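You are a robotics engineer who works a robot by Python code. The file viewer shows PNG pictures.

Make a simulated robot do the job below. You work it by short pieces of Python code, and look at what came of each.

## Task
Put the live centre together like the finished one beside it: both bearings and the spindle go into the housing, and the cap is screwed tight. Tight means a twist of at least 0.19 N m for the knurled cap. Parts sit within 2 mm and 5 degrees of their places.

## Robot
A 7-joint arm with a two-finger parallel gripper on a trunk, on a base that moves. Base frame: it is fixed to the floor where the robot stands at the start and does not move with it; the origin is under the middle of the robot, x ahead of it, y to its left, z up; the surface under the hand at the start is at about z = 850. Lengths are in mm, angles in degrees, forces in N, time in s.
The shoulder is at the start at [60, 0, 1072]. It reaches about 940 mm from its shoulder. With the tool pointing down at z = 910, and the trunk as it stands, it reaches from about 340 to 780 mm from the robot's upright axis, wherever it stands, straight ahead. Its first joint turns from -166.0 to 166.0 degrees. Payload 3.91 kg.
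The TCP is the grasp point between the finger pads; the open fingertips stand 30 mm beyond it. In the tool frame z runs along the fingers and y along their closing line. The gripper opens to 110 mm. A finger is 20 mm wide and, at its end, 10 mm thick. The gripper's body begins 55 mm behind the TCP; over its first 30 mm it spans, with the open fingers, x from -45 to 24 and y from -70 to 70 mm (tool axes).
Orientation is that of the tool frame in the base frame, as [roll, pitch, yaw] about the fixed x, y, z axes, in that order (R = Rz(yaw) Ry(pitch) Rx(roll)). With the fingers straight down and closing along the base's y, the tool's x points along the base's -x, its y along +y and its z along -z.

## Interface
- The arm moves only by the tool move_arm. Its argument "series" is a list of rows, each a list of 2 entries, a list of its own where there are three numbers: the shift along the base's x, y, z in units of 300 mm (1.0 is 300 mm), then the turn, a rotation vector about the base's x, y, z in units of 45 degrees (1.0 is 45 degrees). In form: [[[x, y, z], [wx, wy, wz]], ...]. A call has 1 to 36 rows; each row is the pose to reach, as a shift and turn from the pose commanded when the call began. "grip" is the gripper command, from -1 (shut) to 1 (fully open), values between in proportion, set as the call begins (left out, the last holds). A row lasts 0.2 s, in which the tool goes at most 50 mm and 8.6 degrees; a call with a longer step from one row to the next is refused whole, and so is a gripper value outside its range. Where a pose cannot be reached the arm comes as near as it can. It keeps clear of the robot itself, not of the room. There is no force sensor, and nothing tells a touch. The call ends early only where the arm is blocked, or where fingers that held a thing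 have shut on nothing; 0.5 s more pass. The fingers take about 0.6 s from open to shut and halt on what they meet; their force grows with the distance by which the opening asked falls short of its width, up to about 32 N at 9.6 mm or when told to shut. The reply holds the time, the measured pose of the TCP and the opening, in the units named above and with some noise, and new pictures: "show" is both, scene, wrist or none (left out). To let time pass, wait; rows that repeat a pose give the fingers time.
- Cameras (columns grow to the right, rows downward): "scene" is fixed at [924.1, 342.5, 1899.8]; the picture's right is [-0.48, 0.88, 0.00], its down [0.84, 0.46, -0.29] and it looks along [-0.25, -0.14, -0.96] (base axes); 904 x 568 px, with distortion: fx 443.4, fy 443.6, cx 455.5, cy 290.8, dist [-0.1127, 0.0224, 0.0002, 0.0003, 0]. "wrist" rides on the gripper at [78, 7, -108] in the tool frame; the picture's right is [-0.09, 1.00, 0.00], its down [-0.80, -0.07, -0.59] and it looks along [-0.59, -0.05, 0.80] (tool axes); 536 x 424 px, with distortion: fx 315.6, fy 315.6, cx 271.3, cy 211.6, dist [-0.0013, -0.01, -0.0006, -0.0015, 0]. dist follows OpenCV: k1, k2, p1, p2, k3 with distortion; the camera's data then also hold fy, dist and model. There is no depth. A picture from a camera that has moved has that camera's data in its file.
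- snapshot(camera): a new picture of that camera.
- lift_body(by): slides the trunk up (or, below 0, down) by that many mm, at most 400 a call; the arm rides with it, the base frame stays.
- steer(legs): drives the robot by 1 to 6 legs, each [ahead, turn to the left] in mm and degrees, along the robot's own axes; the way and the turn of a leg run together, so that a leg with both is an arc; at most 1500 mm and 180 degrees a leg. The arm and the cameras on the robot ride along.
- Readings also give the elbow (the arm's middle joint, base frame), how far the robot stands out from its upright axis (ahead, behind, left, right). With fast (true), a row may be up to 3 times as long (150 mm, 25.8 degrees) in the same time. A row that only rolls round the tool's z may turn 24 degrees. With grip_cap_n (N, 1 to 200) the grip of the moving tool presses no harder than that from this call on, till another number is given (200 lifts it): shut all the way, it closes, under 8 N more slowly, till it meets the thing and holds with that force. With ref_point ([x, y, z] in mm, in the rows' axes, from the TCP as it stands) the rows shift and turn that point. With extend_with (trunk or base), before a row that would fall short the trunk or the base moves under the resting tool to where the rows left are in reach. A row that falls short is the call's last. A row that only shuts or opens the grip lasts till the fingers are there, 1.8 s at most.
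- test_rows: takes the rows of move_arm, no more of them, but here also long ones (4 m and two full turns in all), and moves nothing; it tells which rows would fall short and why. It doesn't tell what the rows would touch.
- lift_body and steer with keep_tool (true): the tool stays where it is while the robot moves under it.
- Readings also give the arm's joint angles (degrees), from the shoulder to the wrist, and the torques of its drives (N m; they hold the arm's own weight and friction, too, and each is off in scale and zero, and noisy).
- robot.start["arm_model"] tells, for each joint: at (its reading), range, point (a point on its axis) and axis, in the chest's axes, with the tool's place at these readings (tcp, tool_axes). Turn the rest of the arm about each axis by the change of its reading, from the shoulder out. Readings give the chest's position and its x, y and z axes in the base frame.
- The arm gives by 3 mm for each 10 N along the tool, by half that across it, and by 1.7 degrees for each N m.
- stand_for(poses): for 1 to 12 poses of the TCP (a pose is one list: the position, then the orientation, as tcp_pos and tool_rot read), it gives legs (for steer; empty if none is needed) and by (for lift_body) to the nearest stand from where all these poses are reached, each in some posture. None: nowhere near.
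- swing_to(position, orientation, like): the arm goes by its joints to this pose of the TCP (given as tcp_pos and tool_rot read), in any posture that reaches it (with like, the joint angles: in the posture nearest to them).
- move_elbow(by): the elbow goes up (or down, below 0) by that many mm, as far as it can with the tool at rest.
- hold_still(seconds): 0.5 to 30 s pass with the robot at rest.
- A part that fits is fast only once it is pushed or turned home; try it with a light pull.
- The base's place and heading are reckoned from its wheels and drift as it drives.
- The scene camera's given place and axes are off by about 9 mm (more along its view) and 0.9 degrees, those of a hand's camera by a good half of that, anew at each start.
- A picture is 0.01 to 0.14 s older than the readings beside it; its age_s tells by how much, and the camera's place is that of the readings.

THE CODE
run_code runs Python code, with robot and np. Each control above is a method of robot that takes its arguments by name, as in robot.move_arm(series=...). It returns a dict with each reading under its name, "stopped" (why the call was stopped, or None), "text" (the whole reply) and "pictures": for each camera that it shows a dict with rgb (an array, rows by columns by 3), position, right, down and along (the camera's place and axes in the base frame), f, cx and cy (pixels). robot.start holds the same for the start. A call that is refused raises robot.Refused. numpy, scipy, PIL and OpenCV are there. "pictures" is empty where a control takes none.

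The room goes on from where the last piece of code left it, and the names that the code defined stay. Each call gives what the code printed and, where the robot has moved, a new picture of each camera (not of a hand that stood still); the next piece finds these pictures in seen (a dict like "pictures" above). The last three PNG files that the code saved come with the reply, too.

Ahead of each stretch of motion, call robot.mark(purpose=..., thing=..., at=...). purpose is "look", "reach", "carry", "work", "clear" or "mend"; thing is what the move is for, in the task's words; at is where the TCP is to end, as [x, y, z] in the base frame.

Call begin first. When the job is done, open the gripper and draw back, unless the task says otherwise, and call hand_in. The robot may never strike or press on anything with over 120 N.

Request:
begin()

```text
The code runs in /workdir/runs/start0.
t: 0.0
tcp_pos: [411.3, -11.1, 1229.5]
tool_rot: [180.0, 0.0, 180.0]
gripper_width: 110.0
joint angles: [12.2, -5.7, 9.6, 105.1, 1.0, 80.6, -2.9]
joint torques: [0.34, -9.8, -0.66, -8.09, -0.06, 0.08, 0.02]
elbow: [61.4, 6.8, 1454.3]
trunk travel left (down, up): [-517.0, 93.0]
robot x, y, heading: [1.4, 0.4, -0.2]
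stands out: [457.0, 250.0, 265.0, 258.0]
chest position: [1.2, 0.1, 1070.8]
chest axes: [[1.0, 0.0, 0.0], [0.0, 1.0, -0.0001], [0.0, 0.0001, 1.0]]
at 0 s; pictures: scene, wrist
```

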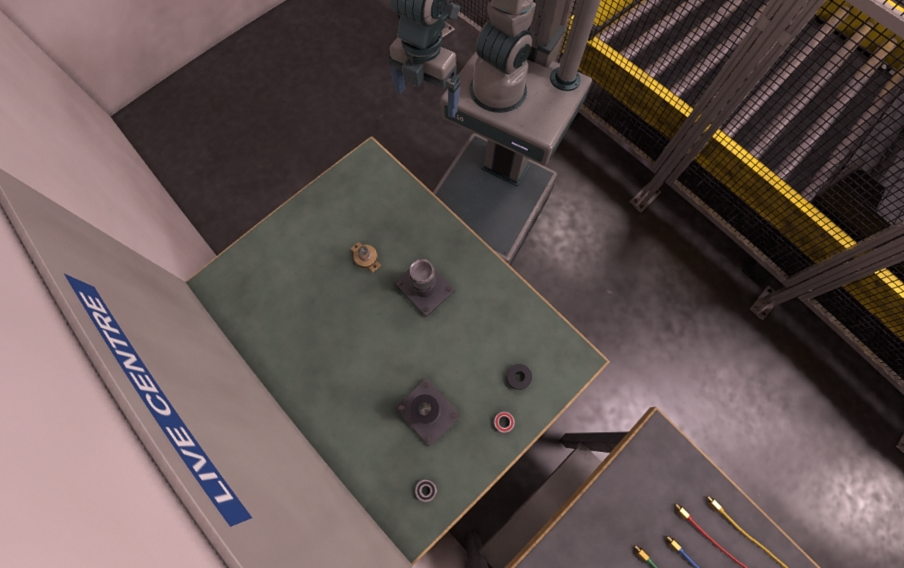

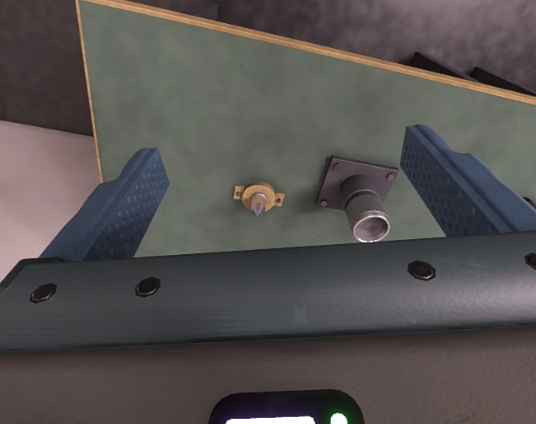

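```python
import numpy as np, cv2
from PIL import Image
S=robot.start
print({k:v for k,v in S.items() if k not in('pictures',)})
for c,p in S['pictures'].items():
    print(c,{k:v for k,v in p.items() if k!='rgb'})
sc=S['pictures']['scene']['rgb']; wr=S['pictures']['wrist']['rgb']
def crop(im,x0,y0,x1,y1,s,name):
    Image.fromarray(im[y0:y1,x0:x1]).resize(((x1-x0)*s,(y1-y0)*s),Image.BICUBIC).save(name)
crop(sc,335,225,475,330,8,'a.png')
crop(sc,385,350,545,510,6,'b.png')
crop(wr,220,140,420,260,6,'c.png')
```

```text
{'stopped': None, 'text': 't: 0.0\ntcp_pos: [411.3, -11.1, 1229.5]\ntool_rot: [180.0, 0.0, 180.0]\ngripper_width: 110.0\njoint angles: [12.2, -5.7, 9.6, 105.1, 1.0, 80.6, -2.9]\njoint torques: [0.34, -9.8, -0.66, -8.09, -0.06, 0.08, 0.02]\nelbow: [61.4, 6.8, 1454.3]\ntrunk travel left (down, up): [-517.0, 93.0]\nrobot x, y, heading: [1.4, 0.4, -0.2]\nstands out: [457.0, 250.0, 265.0, 258.0]\nchest position: [1.2, 0.1, 1070.8]\nchest axes: [[1.0, 0.0, 0.0], [0.0, 1.0, -0.0001], [0.0, 0.0001, 1.0]]', 't': 0.0, 'tcp_pos': [411.3, -11.1, 1229.5], 'tool_rot': [180.0, 0.0, 180.0], 'gripper_width': 110.0, 'joint angles': [12.2, -5.7, 9.6, 105.1, 1.0, 80.6, -2.9], 'joint torques': [0.34, -9.8, -0.66, -8.09, -0.06, 0.08, 0.02], 'elbow': [61.4, 6.8, 1454.3], 'trunk travel left (down, up)': [-517.0, 93.0], 'robot x, y, heading': [1.4, 0.4, -0.2], 'stands out': [457.0, 250.0, 265.0, 258.0], 'chest position': [1.2, 0.1, 1070.8], 'chest axes': [[1.0, 0.0, 0.0], [0.0, 1.0, -0.0001], [0.0, 0.0001, 1.0]], 'arm_model': {'at': [12.23, -5.72, 9.56, 105.06, 0.96, 80.58, -2.85], 'range': [[-164.0, 164.0], [-84.0, 118.0], [-147.0, 147.0], [2.0, 147.0], [-164.0, 164.0], [-115.0, 115.0], [-172.0, 172.0]], 'point': [[60.0, -0.1, -159.9], [60.0, -0.1, 0.1], [48.9, 2.3, 113.5], [60.5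, 6.2, 381.9], [177.1, 1.0, 400.9], [411.6, -10.8, 361.9], [411.6, -10.8, 291.9]], 'axis': [[0.0, 0.0001, -1.0], [0.2118, 0.9773, 0.0001], [-0.0975, 0.0211, 0.995], [0.0474, 0.9987, -0.0165], [0.9853, -0.0495, -0.1635], [0.0501, 0.9987, 0.0001], [0.0001, 0.0001, -1.0]], 'slides': [False, False, False, False, False, False, False], 'tcp': [411.6, -10.8, 156.9], 'tool_axes': [[-1.0, 0.0004, -0.0001], [0.0004, 1.0, 0.0001], [0.0001, 0.0001, -1.0]]}}
scene {'position': array([ 924.1,  342.5, 1899.8]), 'right': array([-0.4839,  0.8751,  0.    ]), 'down': array([ 0.8373,  0.463 , -0.2908]), 'along': array([-0.2545, -0.1407, -0.9568]), 'f': 443.4, 'cx': 455.5, 'cy': 290.8, 'fy': 443.6, 'dist': array([-0.1127,  0.0224,  0.0002,  0.0003,  0.    ]), 'model': 'radial', 'age_s': 0.037}
wrist {'position': array([ 334.2,   -3.6, 1337.2]), 'right': array([ 8.700e-02,  9.962e-01, -1.000e-04]), 'down': array([ 0.8015, -0.0699,  0.5939]), 'along': array([ 0.5915, -0.0517, -0.8045]), 'f': 315.6, 'cx': 271.3, 'cy': 211.6, 'fy': 315.6, 'dist': array([-0.0013, -0.01  , -0.0006, -0.0015,  0.    ]), 'model': 'radial', 'age_s': 0.046}
at 0 s; pictures: a.png, b.png, c.png
```

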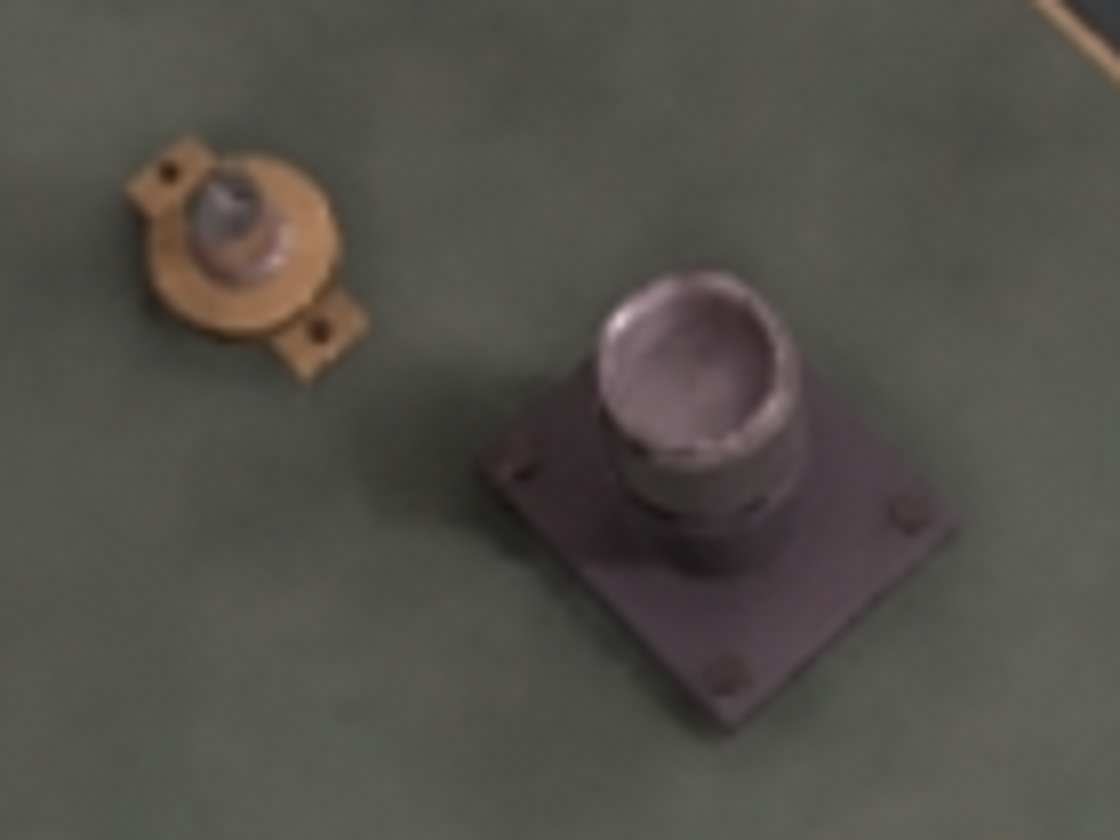

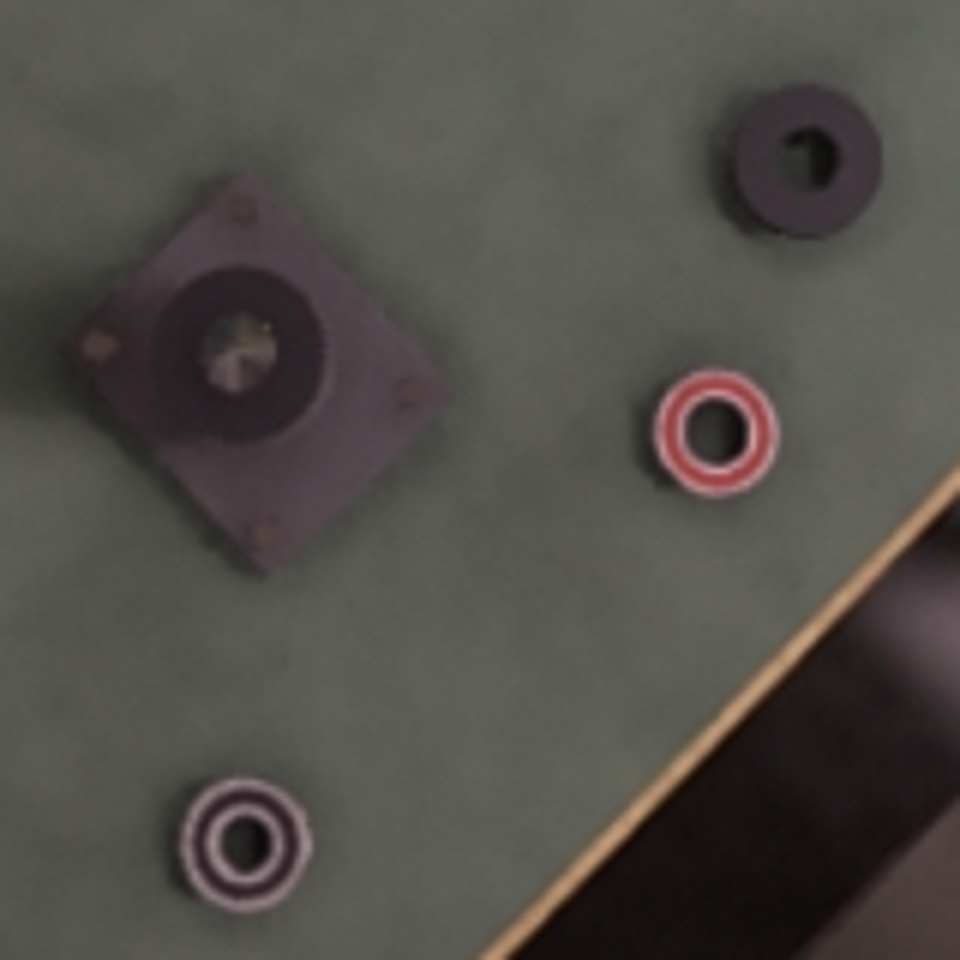

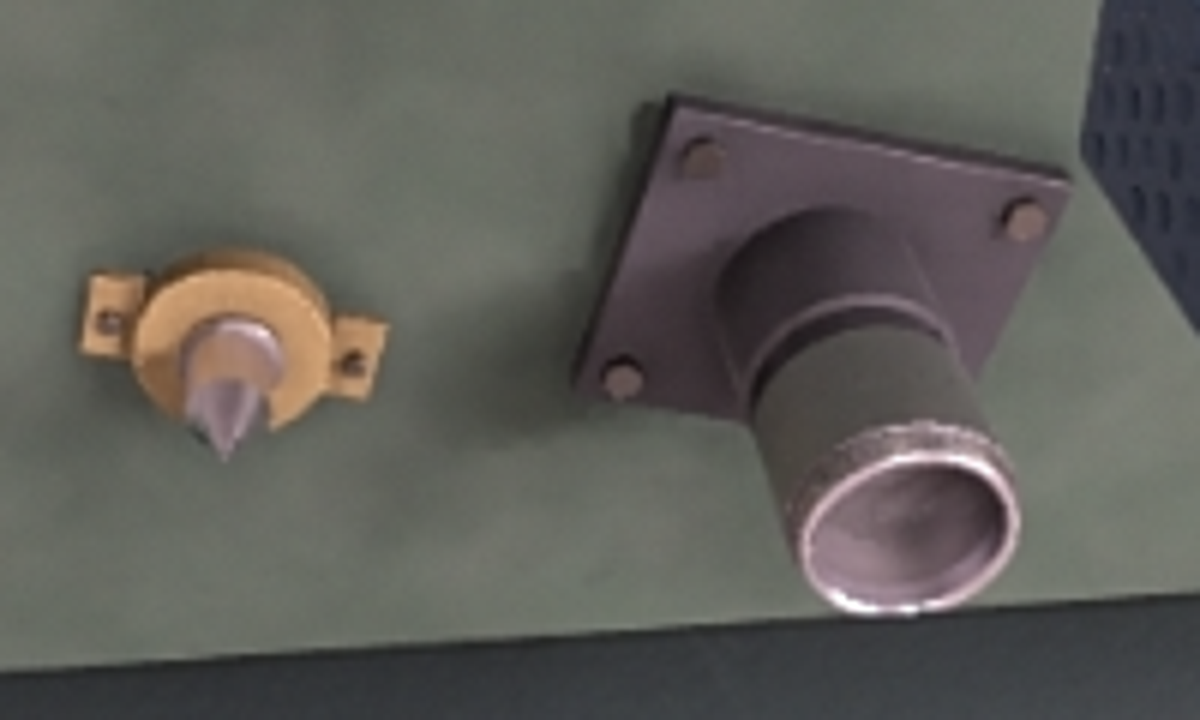

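```python
from scipy.spatial.transform import Rotation as Rot
def Kmat(p): return np.array([[p['f'],0,p['cx']],[0,p.get('fy',p['f']),p['cy']],[0,0,1.]])
def Rcam(p): return np.stack([p['right'],p['down'],p['along']],1)
def ray(p,u,v):
    q=cv2.undistortPointsIter(np.array([[[u,v]]],float),Kmat(p),np.array(p['dist'],float),None,None,(3,50,1e-9))[0,0]
    d=Rcam(p)@np.array([q[0],q[1],1.]); return np.array(p['position'],float),d/np.linalg.norm(d)
def hit(p,u,v,z):
    o,d=ray(p,u,v); return o+d*(z-o[2])/d[2]
def proj(p,X):
    X=np.atleast_2d(np.array(X,float)); c=(X-p['position'])@Rcam(p)
    return cv2.projectPoints(c,np.zeros(3),np.zeros(3),Kmat(p),np.array(p['dist'],float))[0][:,0]
def tri(rs):
    A=np.zeros((3,3));b=np.zeros(3)
    for o,d in rs:
        M=np.eye(3)-np.outer(d,d);A+=M;b+=M@o
    X=np.linalg.solve(A,b)
    return X,[np.linalg.norm(np.cross(X-o,d)) for o,d in rs]
np.set_printoptions(precision=2,suppress=True)
ps=S['pictures']['scene'];pw=S['pictures']['wrist']
A=lambda x,y:(335+x/8-.5,225+y/8-.5)
B=lambda x,y:(385+x/6-.5,350+y/6-.5)
C=lambda x,y:(220+x/6-.5,140+y/6-.5)
for n,a,c in [('housing top',(697,367),(910,532)),('tip',(222,195),(224,460)),('screw1',(169,172),(109,322)),('screw2',(319,330),(353,363)),('bolt',(515,460),(622,378)),('bolt2',(909,512),(1026,220)),('standtop',(243,243),(232,352))]:
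    print(n,tri([ray(ps,*A(*a)),ray(pw,*C(*c))]))
for n,b,r in [('cap',(806,160),77),('red',(716,432),63),('black',(245,845),66),('sample base',(255,372),0)]:
    X=hit(ps,*B(*b),862);X2=hit(ps,*B(b[0]+r,b[1]),862);print(n,X,2*np.linalg.norm(X2-X))
for u,v in [(372,137),(608,362),(413,563),(188,281)]: print(hit(ps,u,v,850))
print(tri([ray(ps,372,137.5),ray(pw,76,-3)]))
```

```text
housing top (array([664.7 , 119.33, 954.94]), [np.float64(6.777326625007551), np.float64(6.777326625007596)])
tip (array([671.89, -59.48, 888.89]), [np.float64(0.4895318823187477), np.float64(0.48953188231871897)])
screw1 (array([658.6 , -99.44, 831.04]), [np.float64(3.202235088274752), np.float64(3.2022350882747643)])
screw2 (array([680.99, -24.58, 832.6 ]), [np.float64(4.913048816964612), np.float64(4.91304881696467)])
bolt (array([688.78,  58.5 , 842.68]), [np.float64(7.512128743104558), np.float64(7.512128743104546)])
bolt2 (array([641.78, 176.61, 844.21]), [np.float64(9.811780850953507), np.float64(9.811780850953548)])
standtop (array([669.25, -61.43, 837.81]), [np.float64(3.753667921980899), np.float64(3.7536679219809517)])
cap [758.25 419.06 862.  ] 60.00824302416503
red [866.01 435.63 862.  ] 47.781166474754286
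black [1080.89  353.43  862.  ] 48.36005408881193
sample base [930.82 272.04 862.  ] 0.0
[ 362.04 -237.63  850.  ]
[624.01 594.06 850.  ]
[1228.04  405.34  850.  ]
[ 958.12 -433.6   850.  ]
(array([ 329.15, -278.57,  788.02]), [np.float64(6.73734510662768), np.float64(6.737345106627821)])
at 0 s; pictures: none, as the robot has not moved
```

```python
def crop(im,x0,y0,x1,y1,s,name,gamma=1.0):
    a=im[y0:y1,x0:x1].astype(float)
    a=(255*(a/255)**gamma).clip(0,255).astype(np.uint8)
    Image.fromarray(a).resize(((x1-x0)*s,(y1-y0)*s),Image.BICUBIC).save(name)
def avg(cam,n=8):
    ims=[];ps_=[]
    for i in range(n):
        r=robot.snapshot(camera=cam); p=r['pictures'][cam]; ims.append(p['rgb'].astype(float)); ps_.append(p)
    q=dict(ps_[-1]); q['rgb']=np.mean(ims,0)
    for k in('position','right','down','along'): q[k]=np.mean([p[k] for p in ps_],0)
    return q,r
ps0,r=avg('scene',6); print(r['text'])
pw0,r=avg('wrist',6); print({k:v for k,v in pw0.items() if k!='rgb'})
crop(ps0['rgb'],360,0,680,290,4,'a.png',0.6)
crop(ps0['rgb'],400,300,760,568,3,'b.png',0.6)
crop(pw0['rgb'],220,170,300,230,14,'c.png',0.9)
for z in(100,200,300):
    print(z,[hit(ps0,u,v,z) for u,v in[(556,172),(474,135),(510,260)]])
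print([hit(ps0,u,v,0) for u,v in[(627,441),(470,540),(640,200),(762,305)]])
print([hit(ps0,654,408,z) for z in (700,850)])
poses=[[1081,353,870,180,0,180],[866,436,870,180,0,180],[758,419,870,180,0,180],[665,119,1050,180,0,180],[672,-60,890,180,0,180]]
print(robot.stand_for(poses=poses))
```

```text
taken
{'position': array([ 334.2,   -3.6, 1337.2]), 'right': array([ 0.09,  1.  , -0.  ]), 'down': array([ 0.8 , -0.07,  0.59]), 'along': array([ 0.59, -0.05, -0.8 ]), 'f': 315.6, 'cx': 271.3, 'cy': 211.6, 'fy': 315.6, 'dist': array([-0.  , -0.01, -0.  , -0.  ,  0.  ]), 'model': 'radial', 'age_s': 0.046}
100 [array([-291.98,  208.52,  100.  ]), array([-285.31, -224.27,  100.  ]), array([208.51, 217.35, 100.  ])]
200 [array([-224.41,  215.96,  200.  ]), array([-218.11, -192.78,  200.  ]), array([248.27, 224.3 , 200.  ])]
300 [array([-156.84,  223.41,  300.  ]), array([-150.92, -161.29,  300.  ]), array([288.03, 231.25, 300.  ])]
[array([ 645.4, 1005.8,    0. ]), array([1289.78,  609.92,    0.  ]), array([-425.71,  629.32,    0.  ]), array([-214.97, 1352.27,    0.  ])]
[array([634.83, 793.3 , 700.  ]), array([670.99, 736.94, 850.  ])]
{'stopped': None, 'text': 'legs: [[0.0, 23.2], [571.2, 0.0], [0.0, -23.2]]\nby: -200.0', 'legs': [[0.0, 23.2], [571.2, 0.0], [0.0, -23.2]], 'by': -200.0, 'pictures': {}}
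at 0 s; pictures: scene, wrist, a.png, b.png, c.png
```

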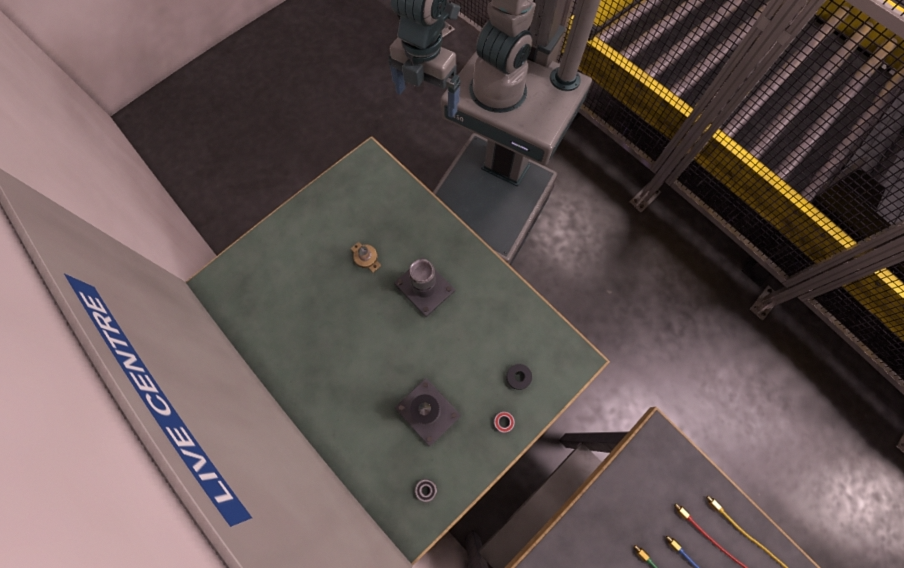

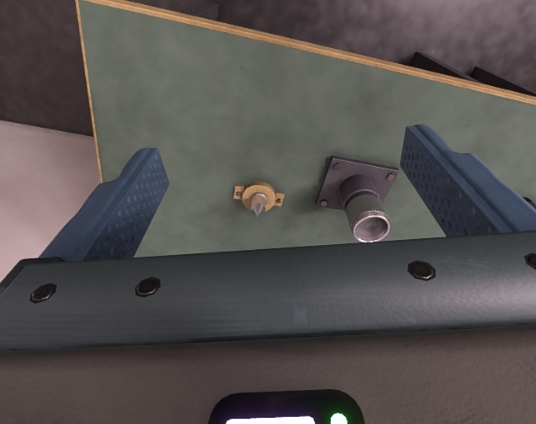

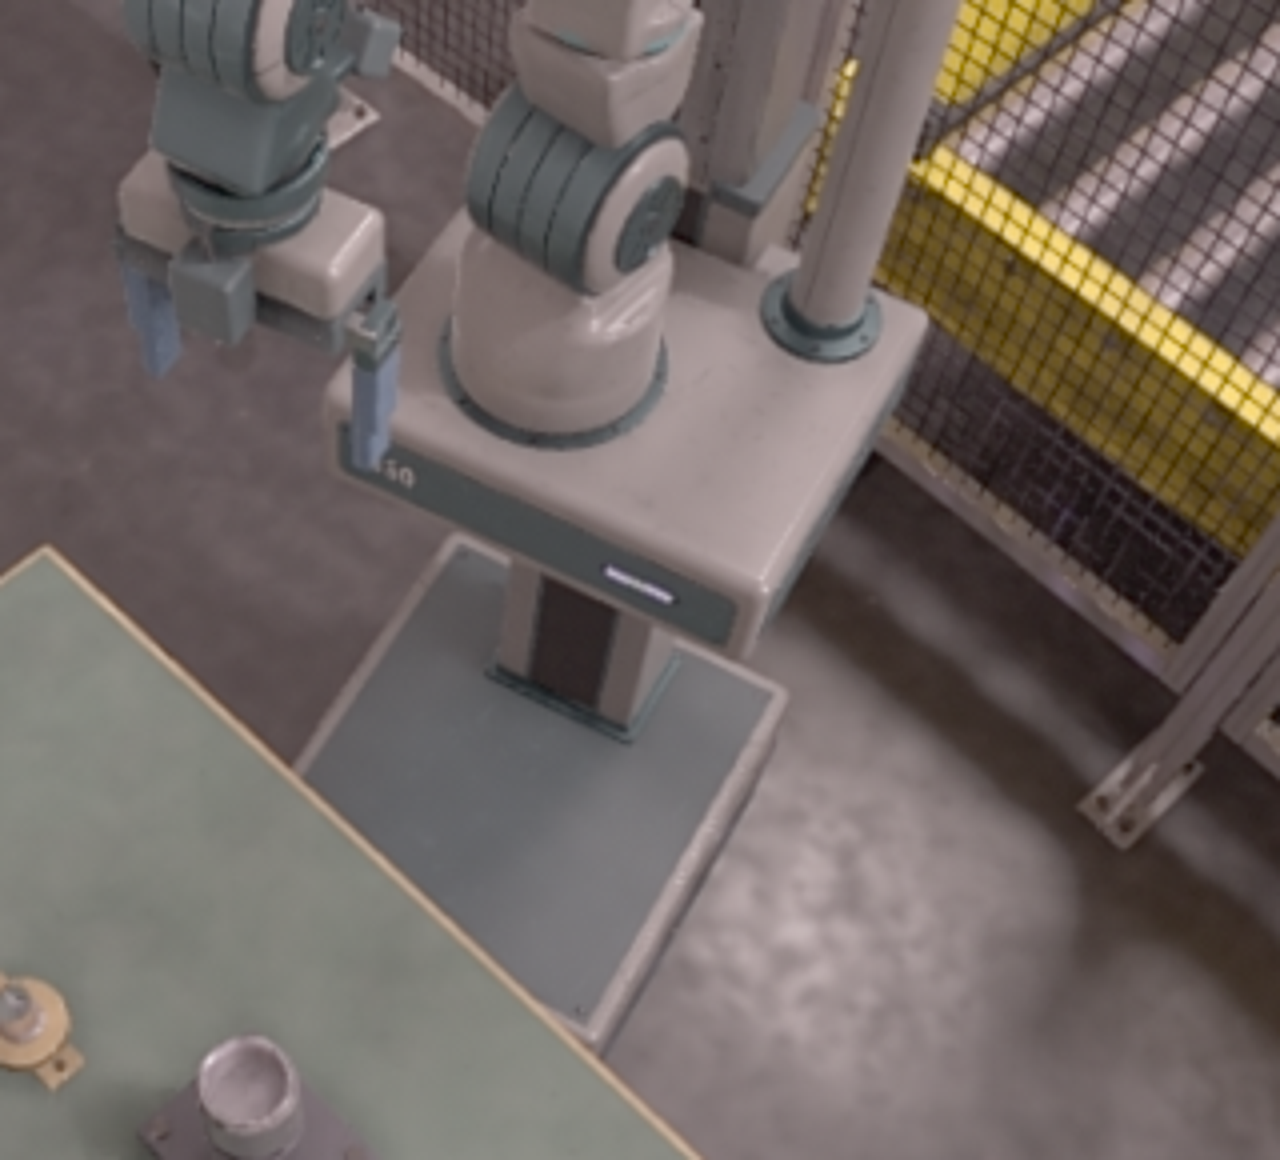

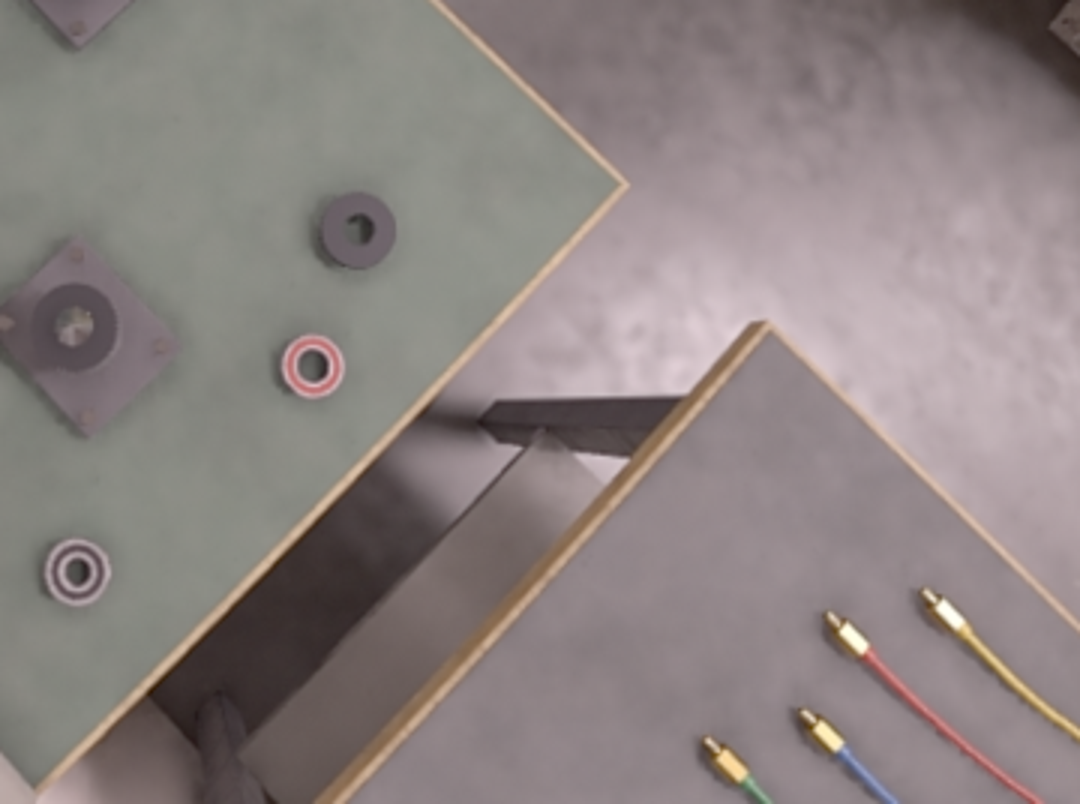

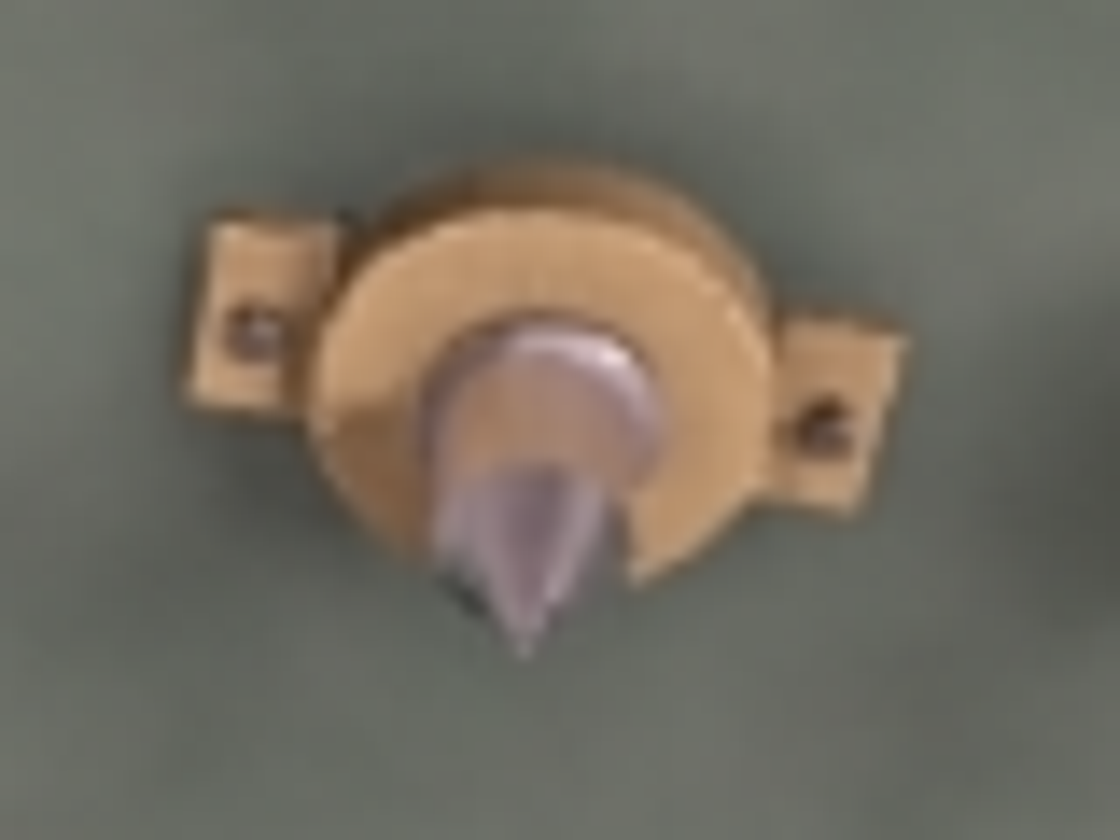

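```python
crop(pw0['rgb'],0,0,536,130,3,'a.png',0.5)
crop(pw0['rgb'],380,30,536,110,8,'b.png',0.5)
A2=lambda x,y:(360+x/4-.5,y/4-.5)
for z in(850,880,910):
    print(z,[hit(ps0,*A2(u,v),z) for u,v in[(765,590),(925,310),(330,390),(553,360)]])
print([hit(pw0,u,v,0) for u,v in[(416,52),(475,67),(410,62)]])
for z in (820,835,850):
  print(z,[hit(pw0,u,v,z) for u,v in[(130,2),(300,42),(530,95),(79,20),(100,180)]])
print(proj(ps0,[[411.3,-11.1+60,1199.5],[411.3,-11.1-60,1199.5]]),A2(372,465),A2(160,372))
```

```text
850 [array([148.04, 217.87, 850.  ]), array([-145.67,  219.08,  850.  ]), array([ 145.31, -133.35,  850.  ]), array([ 40.77,  -3.39, 850.  ])]
880 [array([170.22, 221.43, 880.  ]), array([-115.1 ,  222.61,  880.  ]), array([ 167.57, -119.75,  880.  ]), array([ 66.01,   6.49, 880.  ])]
910 [array([192.39, 225.  , 910.  ]), array([-84.53, 226.13, 910.  ]), array([ 189.82, -106.16,  910.  ]), array([ 91.26,  16.38, 910.  ])]
[array([606.33, 531.93,   0.  ]), array([680.05, 775.89,   0.  ]), array([640.59, 514.79,   0.  ])]
820 [array([ 342.4 , -198.23,  820.  ]), array([411.74,  31.84, 820.  ]), array([518.18, 399.91, 820.  ]), array([ 356.48, -277.43,  820.  ]), array([ 612.19, -353.72,  820.  ])]
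835 [array([ 342.16, -192.59,  835.  ]), array([409.49,  30.81, 835.  ]), array([512.85, 388.21, 835.  ]), array([ 355.83, -269.49,  835.  ]), array([ 604.12, -343.57,  835.  ])]
850 [array([ 341.92, -186.94,  850.  ]), array([407.24,  29.78, 850.  ]), array([507.51, 376.5 , 850.  ]), array([ 355.18, -261.54,  850.  ]), array([ 596.06, -333.42,  850.  ])]
[[450.99 104.1 ]
 [398.39  81.21]] (452.5, 115.75) (399.5, 92.5)
at 0 s; pictures: a.png, b.png
```

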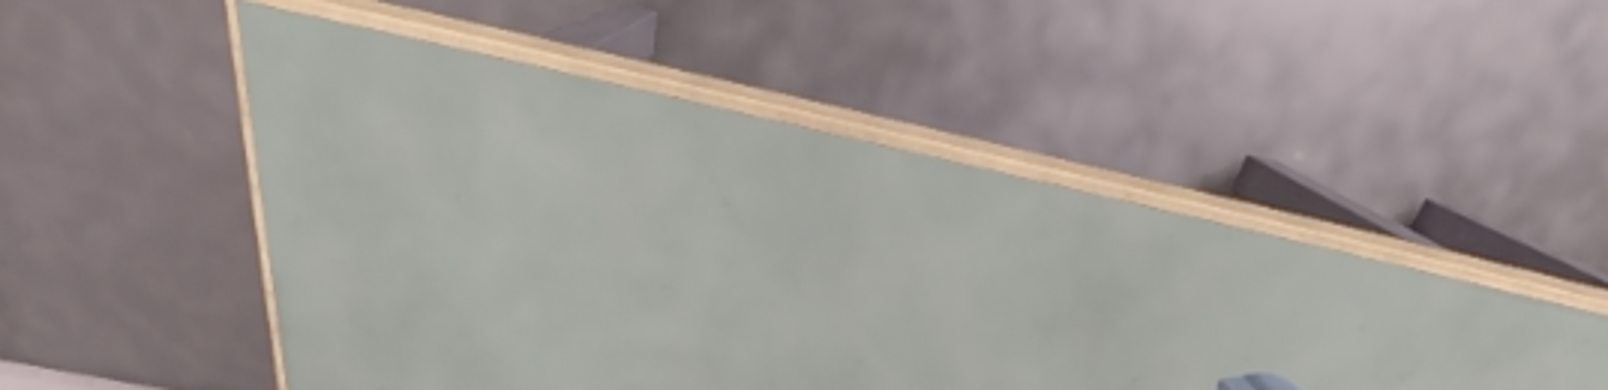

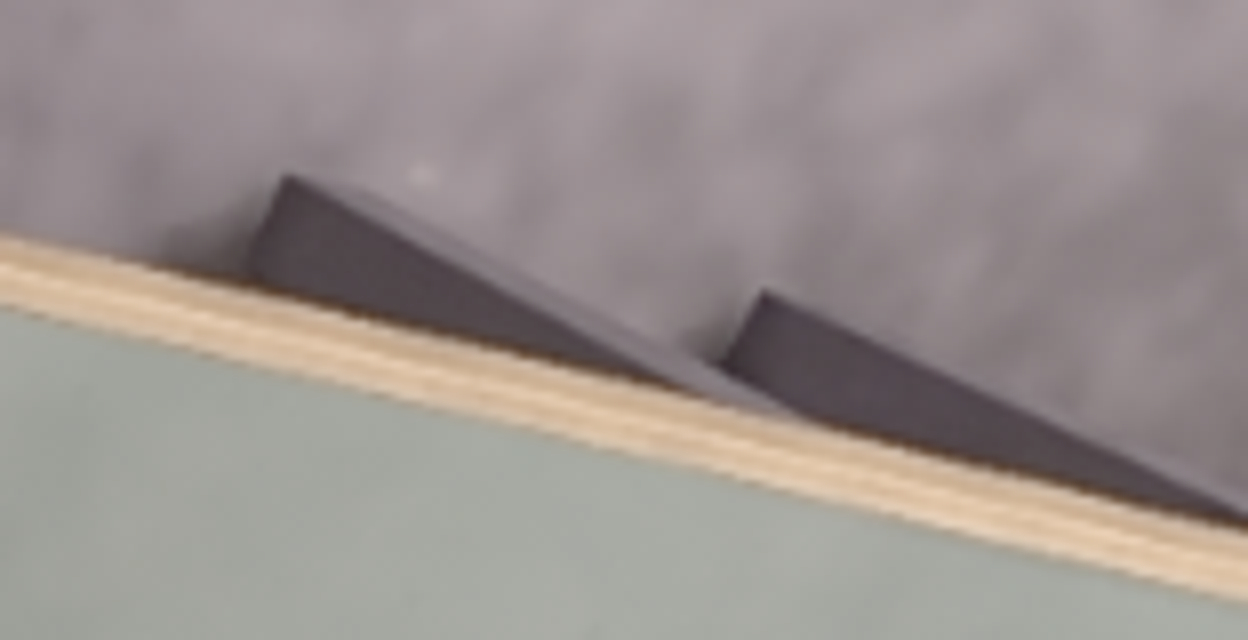

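```python
for x in (740,760,775,790):
    r=robot.test_rows(series=[[[(x-411.3)/300,11/300,(885-1229.5)/300],[0,0,0]]]); print(x,r['text'])
# rough joint calibration of both cameras
from scipy.optimize import least_squares
def pert(p,x):
    q=dict(p);R=Rot.from_rotvec(np.radians(x[3:6])).as_matrix()@Rcam(p)
    q['position']=p['position']+x[:3];q['right'],q['down'],q['along']=R.T;return q
prs=[((697,367),(910,532),None),((222,195),(224,460),None),((169,172),(109,322),854),((319,330),(353,363),854),((515,460),(622,378),862),((909,512),(1026,220),862),((243,243),(232,352),None)]
def res(x):
    a=pert(ps0,x[:6]);b=pert(pw0,x[6:12]);o=[]
    for s,w,z in prs:
        X,_=tri([ray(a,*A(*s)),ray(b,*C(*w))]);o+=list(proj(a,X)[0]-A(*s))+list(proj(b,X)[0]-C(*w))
        if z:o.append((X[2]-z)/8)
    e0=hit(a,372,138.5,850);e1=hit(a,606.5,361.5,850);d=(e1-e0)/np.linalg.norm(e1-e0)
    for u,v in [(130,11),(300,52),(530,103)]: o.append(np.cross(d,hit(b,u,v,850)-e0)[2]/4)
    o+=list((proj(a,[[421.3,49,1199.5],[421.3,-71,1199.5]])-np.array([A2(368,465),A2(156,372)])).ravel()/2)
    o+=list(x/np.array([6,6,8,.6,.6,.6,3,3,3,.35,.35,.35]))
    return np.array(o)
f=least_squares(res,np.zeros(12));print(f.x,f.cost)
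psc=pert(ps0,f.x[:6]);pwc=pert(pw0,f.x[6:])
e0=hit(psc,372,137,850);e1=hit(psc,608,362,850);print(e0,e1)
P={n:hit(psc,*B(*b),z) for n,b,z in [('cap',(806,160),868),('red',(716,432),862),('black',(245,845),864),('sample',(255,372),858)]}
P['housing']=tri([ray(psc,*A(697,367)),ray(pwc,*C(910,532))])[0];P['tip']=tri([ray(psc,*A(222,195)),ray(pwc,*C(224,460))])[0]
leg=hit(pwc,416,52,0);print(P,leg)
def sim(legs):
    x,y,h=1.4,.4,np.radians(-.2);out=[]
    for d,a in legs:
        for i in range(40):
            h+=np.radians(a)/80;x+=d/40*np.cos(h);y+=d/40*np.sin(h);h+=np.radians(a)/80;out.append((x,y,h))
    return np.array(out)
tt=(e1-e0)[:2]/np.linalg.norm(e1-e0);nn=np.array([tt[1],-tt[0]]);print(nn,nn@e0[:2])
def chk(legs):
    o=sim(legs);cl=[];cc=[]
    for x,y,h in o:
        R=np.array([[np.cos(h),-np.sin(h)],[np.sin(h),np.cos(h)]])
        for L in (leg[:2],leg[:2]+50*tt):
            l=R.T@(L-[x,y]);cl.append(np.linalg.norm(np.maximum(np.abs(l)-[255,260],0)))
        cc.append(min(nn@e0[:2]-nn@(R@np.array(c)+[x,y]) for c in[(170,-130),(170,225),(-120,-130)]))
    sh=np.array([x+60*np.cos(h),y+60*np.sin(h)])
    print(x,y,np.degrees(h),'leg',min(cl),'chest',min(cc),{k:round(np.linalg.norm(v[:2]-sh)) for k,v in P.items()})
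chk([[78,74],[310,0],[180,-80]])
```

```text
740 every row is in reach
760 every row is in reach
775 every row is in reach
790 every row is in reach
[-0.05 -1.81  4.69  0.2   1.14  0.8   4.43 -2.36 -1.8  -0.26 -0.34 -0.28] 11.117756794739003
[ 341.53 -251.68  850.  ] [595.88 594.31 850.  ]
{'cap': array([735.99, 418.52, 868.  ]), 'red': array([843.44, 437.02, 862.  ]), 'black': array([1059.88,  357.24,  864.  ]), 'sample': array([910.9 , 273.21, 858.  ]), 'housing': array([653.88, 113.28, 971.59]), 'tip': array([661.26, -59.67, 910.22])} [620.66 521.04   0.  ]
[ 0.96 -0.29] 399.5293791444501
283.82198097101434 433.836221558183 -6.199999999999989 leg 70.45264866581431 chest 61.739318224353724 {'cap': 393, 'red': 500, 'black': 720, 'sample': 588, 'housing': 442, 'tip': 582}
at 0 s; pictures: scene, wrist
```

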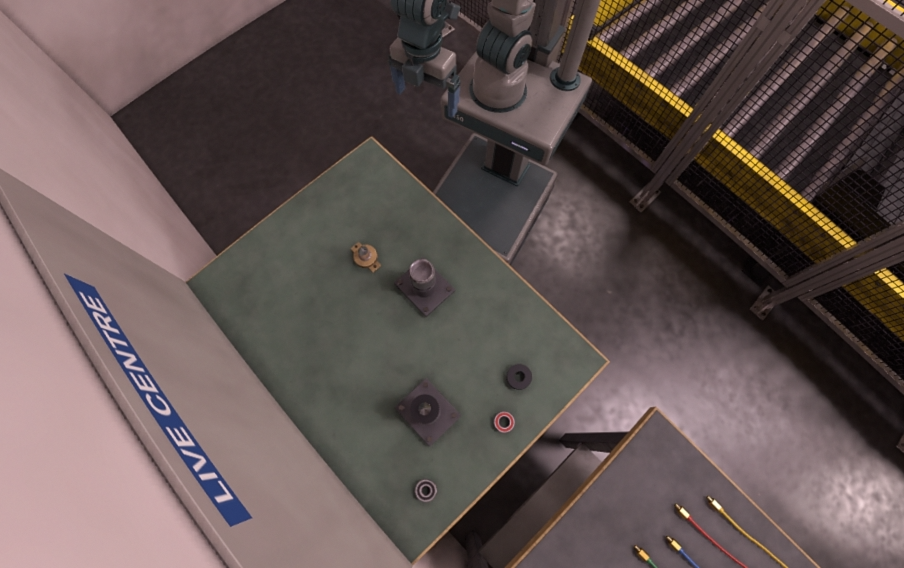

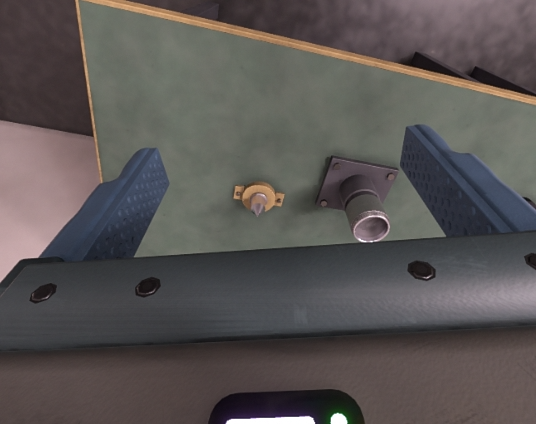

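```python
legs=[[78,72],[315,0],[184,-78]]
chk(legs)
robot.mark(purpose="reach",thing="black (small-bore) bearing",at=[710,380,1229])
r=robot.steer(legs=legs);print(r['text'])
```

```text
301.97132069008495 434.48444916885063 -6.200000000000149 leg 52.47947325294194 chest 44.54521363779054 {'cap': 374, 'red': 482, 'black': 702, 'sample': 571, 'housing': 429, 'tip': 572}
t: 8.7
tcp_pos: [717.6, 372.2, 1228.6]
tool_rot: [-180.0, -0.1, 173.4]
gripper_width: 110.0
joint angles: [12.2, -5.8, 9.5, 105.2, 1.0, 80.5, -2.9]
joint torques: [0.23, -10.0, -0.58, -7.91, -0.14, -0.02, 0.04]
elbow: [369.8, 429.1, 1452.9]
trunk travel left (down, up): [-517.0, 93.0]
robot x, y, heading: [313.5, 429.5, -6.6]
stands out: [456.0, 257.0, 266.0, 258.0]
chest position: [310.7, 431.0, 1073.7]
chest axes: [[0.9934, -0.1149, 0.0002], [0.1149, 0.9934, -0.0002], [-0.0001, 0.0002, 1.0]]
at 9 s; pictures: scene, wrist
```

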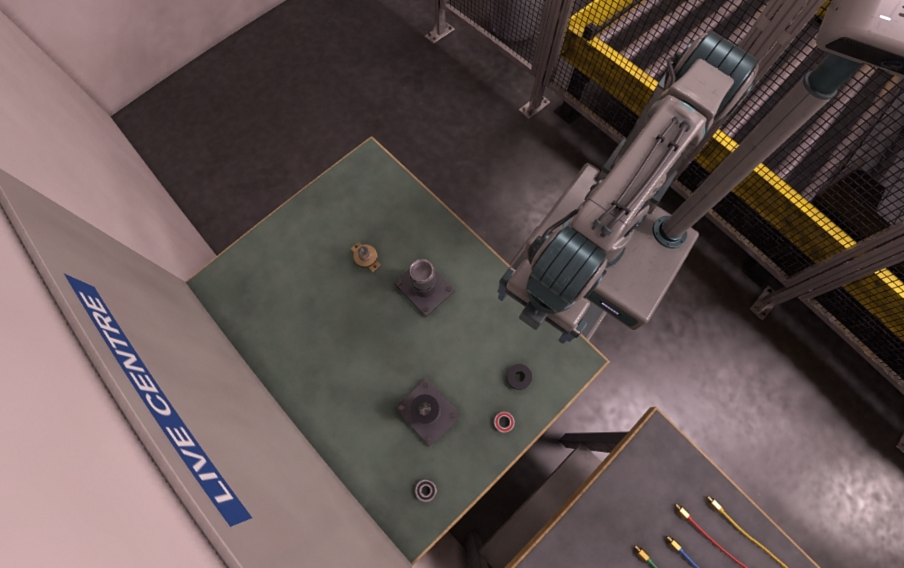

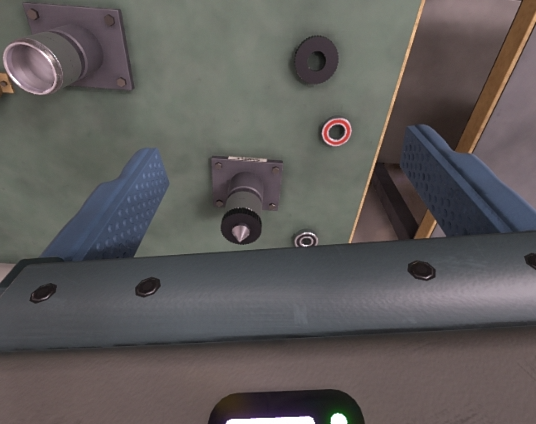

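```python
np.set_printoptions(precision=3,suppress=True)
V={}
def look(name,n=8):
    ps_=[robot.snapshot(camera='wrist')['pictures']['wrist'] for i in range(n)]
    q=dict(ps_[-1]); q['rgb']=np.mean([p['rgb'].astype(float) for p in ps_],0)
    for k in('position','right','down','along'): q[k]=np.mean([p[k] for p in ps_],0)
    q['sd']=np.std([p['position'] for p in ps_],0)
    V[name]=q; return q
q=look('v1');print({k:v for k,v in q.items() if k!='rgb'})
print(robot.snapshot(camera='wrist').keys())
crop(q['rgb'],0,0,140,105,8,'a.png',0.8)
crop(q['rgb'],200,145,330,255,9,'b.png',0.8)
crop(q['rgb'],270,25,380,155,8,'c.png',0.8)
```

```text
{'position': array([ 640.7,  389.5, 1336. ]), 'right': array([0.202, 0.979, 0.001]), 'down': array([ 0.787, -0.163,  0.595]), 'along': array([ 0.583, -0.119, -0.804]), 'f': 315.6, 'cx': 271.3, 'cy': 211.6, 'fy': 315.6, 'dist': array([-0.001, -0.01 , -0.001, -0.002,  0.   ]), 'model': 'radial', 'age_s': 0.025, 'sd': array([0., 0., 0.])}
dict_keys(['stopped', 'text', 'taken', 'pictures'])
at 9 s; pictures: a.png, b.png, c.png
```

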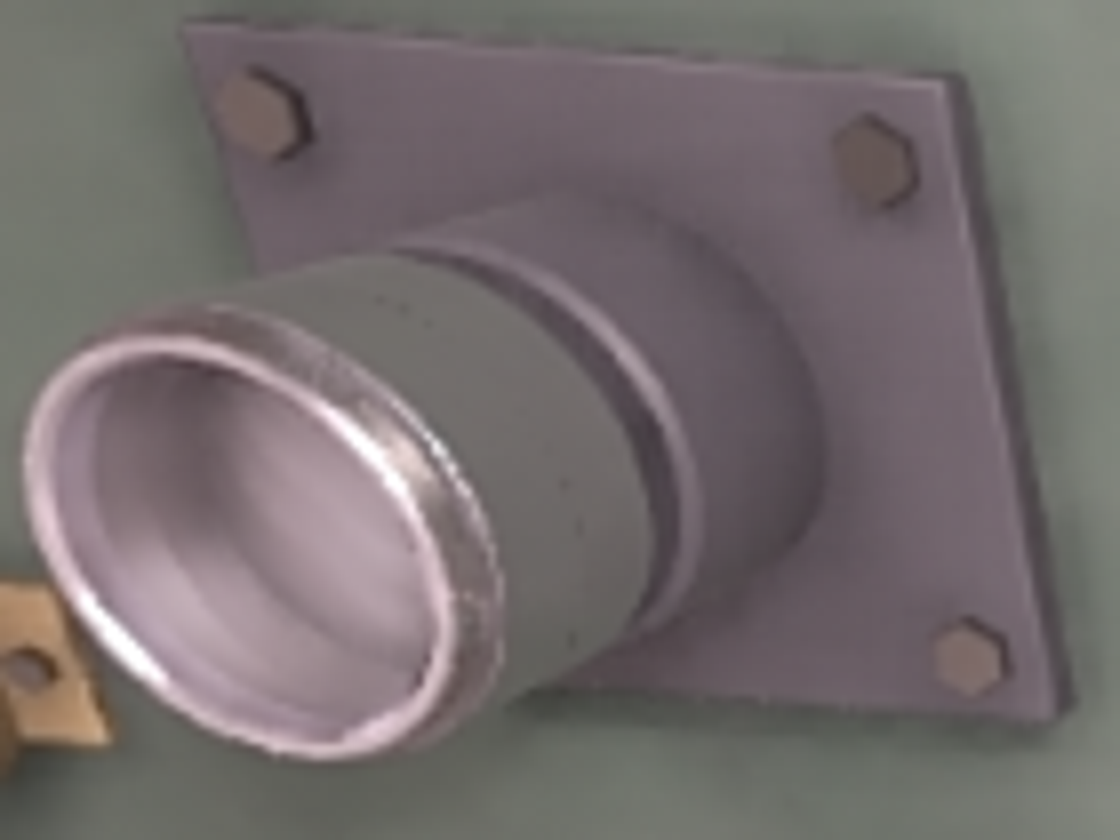

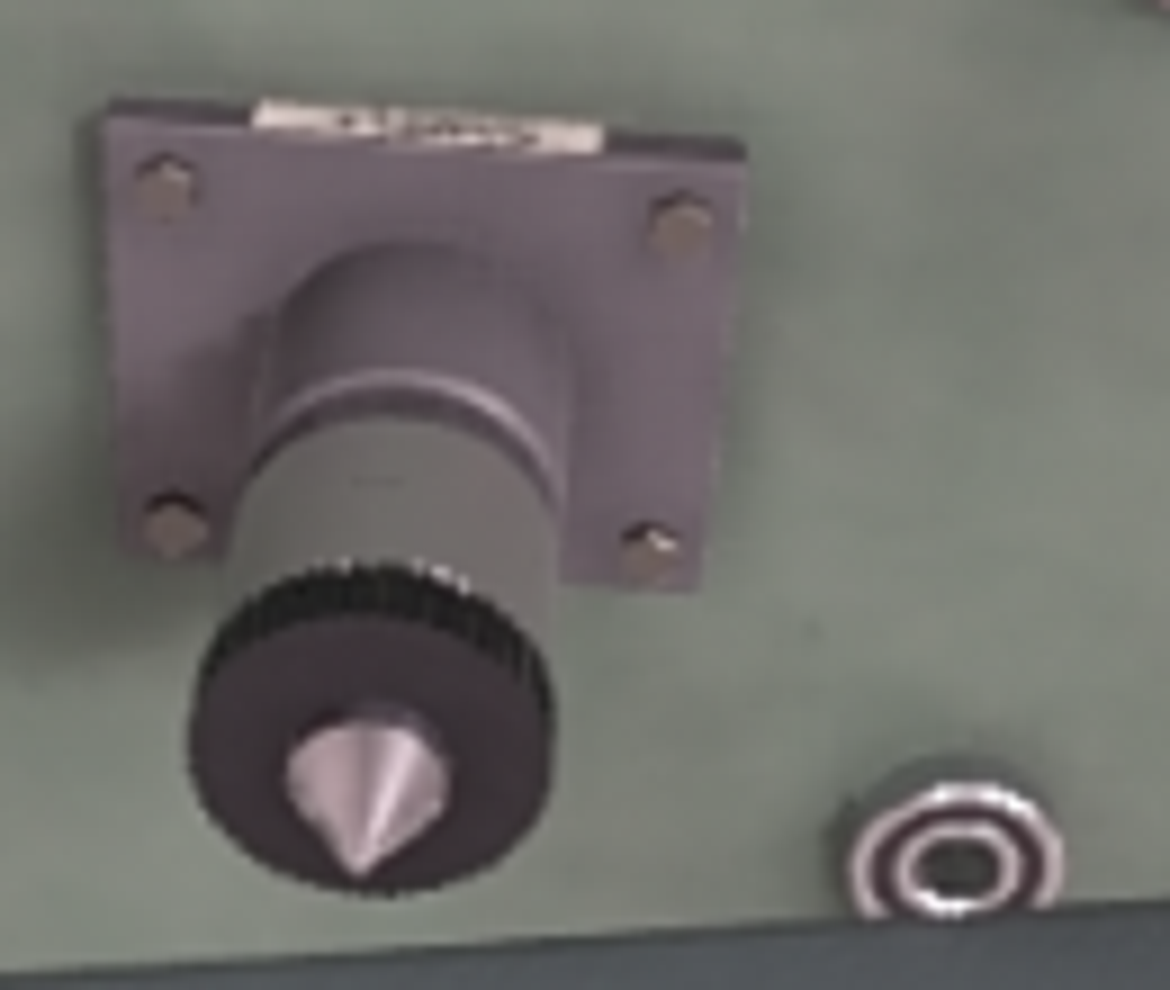

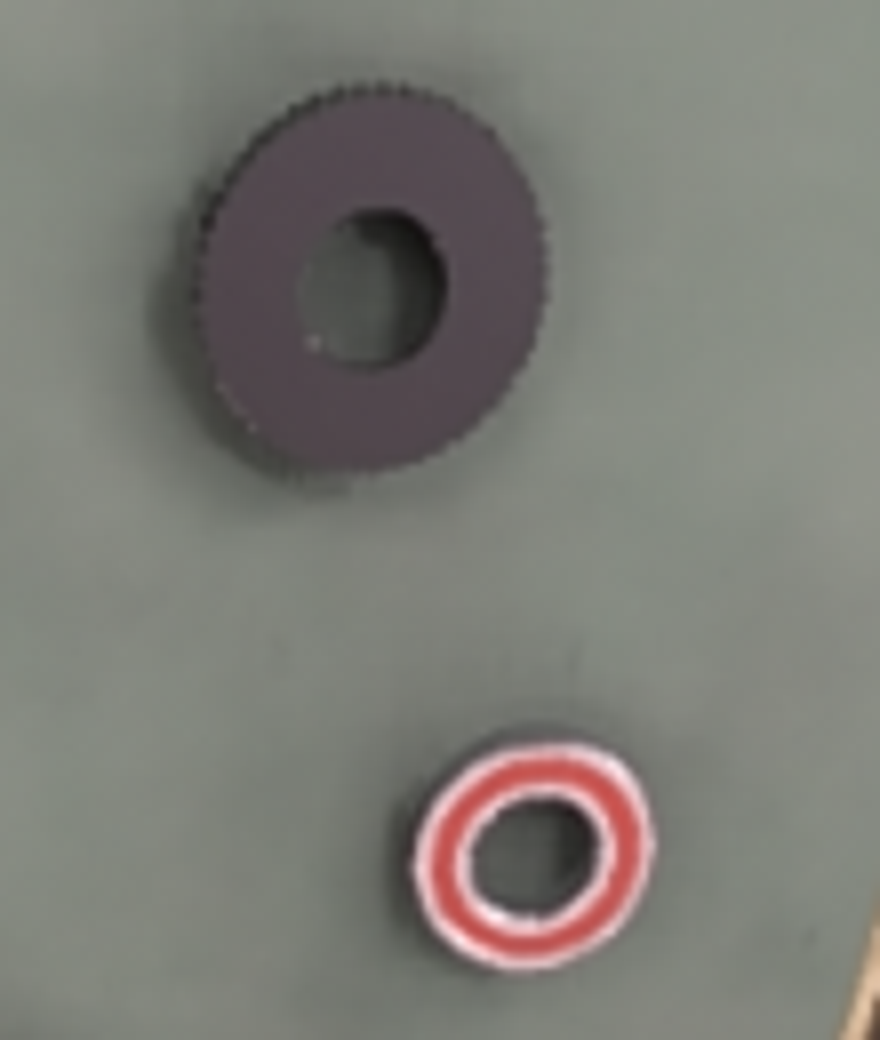

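```python
from scipy.interpolate import PchipInterpolator, CubicSpline
def Rt(yaw): return Rot.from_euler('xyz',[180,0,yaw],degrees=True)
# nominal camera mount from start readings
R0=np.array(S['arm_model']['tool_axes']).T
Rm=Rot.from_matrix(Rt(180).as_matrix().T@Rcam(pw0))
print(Rm.as_matrix(), Rt(180).inv().apply(pw0['position']-np.array(S['tcp_pos'])))
R1=Rot.from_matrix(Rcam(V['v1']))*Rm.inv();print(R1.as_euler('xyz',degrees=True),R1.inv().apply(V['v1']['position']-np.array(r['tcp_pos'])))
cmd={'p':np.array(r['tcp_pos'],float),'R':R1}
LOG=[]
def g_of(w): return float(np.clip(w/55-1,-1,1))
def send(poses,w=None,**kw):
    rows=[[list((p-cmd['p'])/300),list(np.degrees((R*cmd['R'].inv()).as_rotvec())/45)] for p,R in poses]
    if w is not None: kw['grip']=g_of(w)
    r=robot.move_arm(series=rows,**kw)
    cmd['p'],cmd['R']=np.array(poses[-1][0],float),poses[-1][1]
    LOG.append((cmd['p'].copy(),r))
    print('cmd',cmd['p'],cmd['R'].as_euler('xyz',degrees=True),'| got',r['tcp_pos'],r['tool_rot'],'w',r['gripper_width'],'stop',r['stopped'],'t',r['t']);print('  q',r['joint angles'],'tau',r['joint torques'],'chest',r['chest position'])
    if r['stopped'] or 'short' in r['text']: print(r['text'])
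    return r
def path(pts,R=None,v=200,wv=35,n=None,rfrac=(0,1)):
    pts=np.array([cmd['p']]+[np.array(p,float) for p in pts]);R=cmd['R'] if R is None else R
    d=np.r_[0,np.cumsum(np.maximum(np.linalg.norm(np.diff(pts,axis=0),axis=1),1e-6))]
    rv=(R*cmd['R'].inv()).as_rotvec();ang=np.degrees(np.linalg.norm(rv))/(rfrac[1]-rfrac[0])
    if n is None: n=int(max(2,np.ceil(max(d[-1]/v,ang/wv)/0.2)+1))
    sp=np.ones(n)
    if n>=3: sp[0]=sp[-1]=.5
    s=np.cumsum(sp)/sp.sum();f=PchipInterpolator(d/d[-1],pts)
    return [(f(u),Rot.from_rotvec(rv*np.clip((u-rfrac[0])/(rfrac[1]-rfrac[0]),0,1))*cmd['R']) for u in s]
def go(pts,R=None,w=None,v=200,wv=35,n=None,rfrac=(0,1),**kw): return send(path(pts,R,v,wv,n,rfrac),w,**kw)
V['v1']['r']=r
robot.mark(purpose="reach",thing="black (small-bore) bearing",at=[1060,357,887])
r=go([[850,366,1110]],Rt(173.4),w=90)
q=look('v2');q['r']=r;print(q['position'])
crop(q['rgb'],130,0,430,260,4,'a.png',0.8)
```

```text
[[-0.087 -0.802 -0.592]
 [ 0.996 -0.07  -0.052]
 [ 0.    -0.594  0.805]] [  77.1    7.5 -107.7]
[179.942   0.073 173.326] [  78.253    8.355 -107.491]
cmd [ 850.  366. 1110.] [180.    0.  173.4] | got [849.0, 365.4, 1108.9] [-180.0, -0.2, 173.4] w 90.1 stop None t 10.3
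  q [8.9, 17.4, 10.7, 97.2, -3.5, 65.8, 2.7] tau [0.18, -19.87, 0.01, -7.53, 0.07, -0.03, 0.07] chest [310.8, 430.8, 1073.7]
[ 772.4  380.9 1216.9]
at 10 s; pictures: scene, wrist, a.png
```

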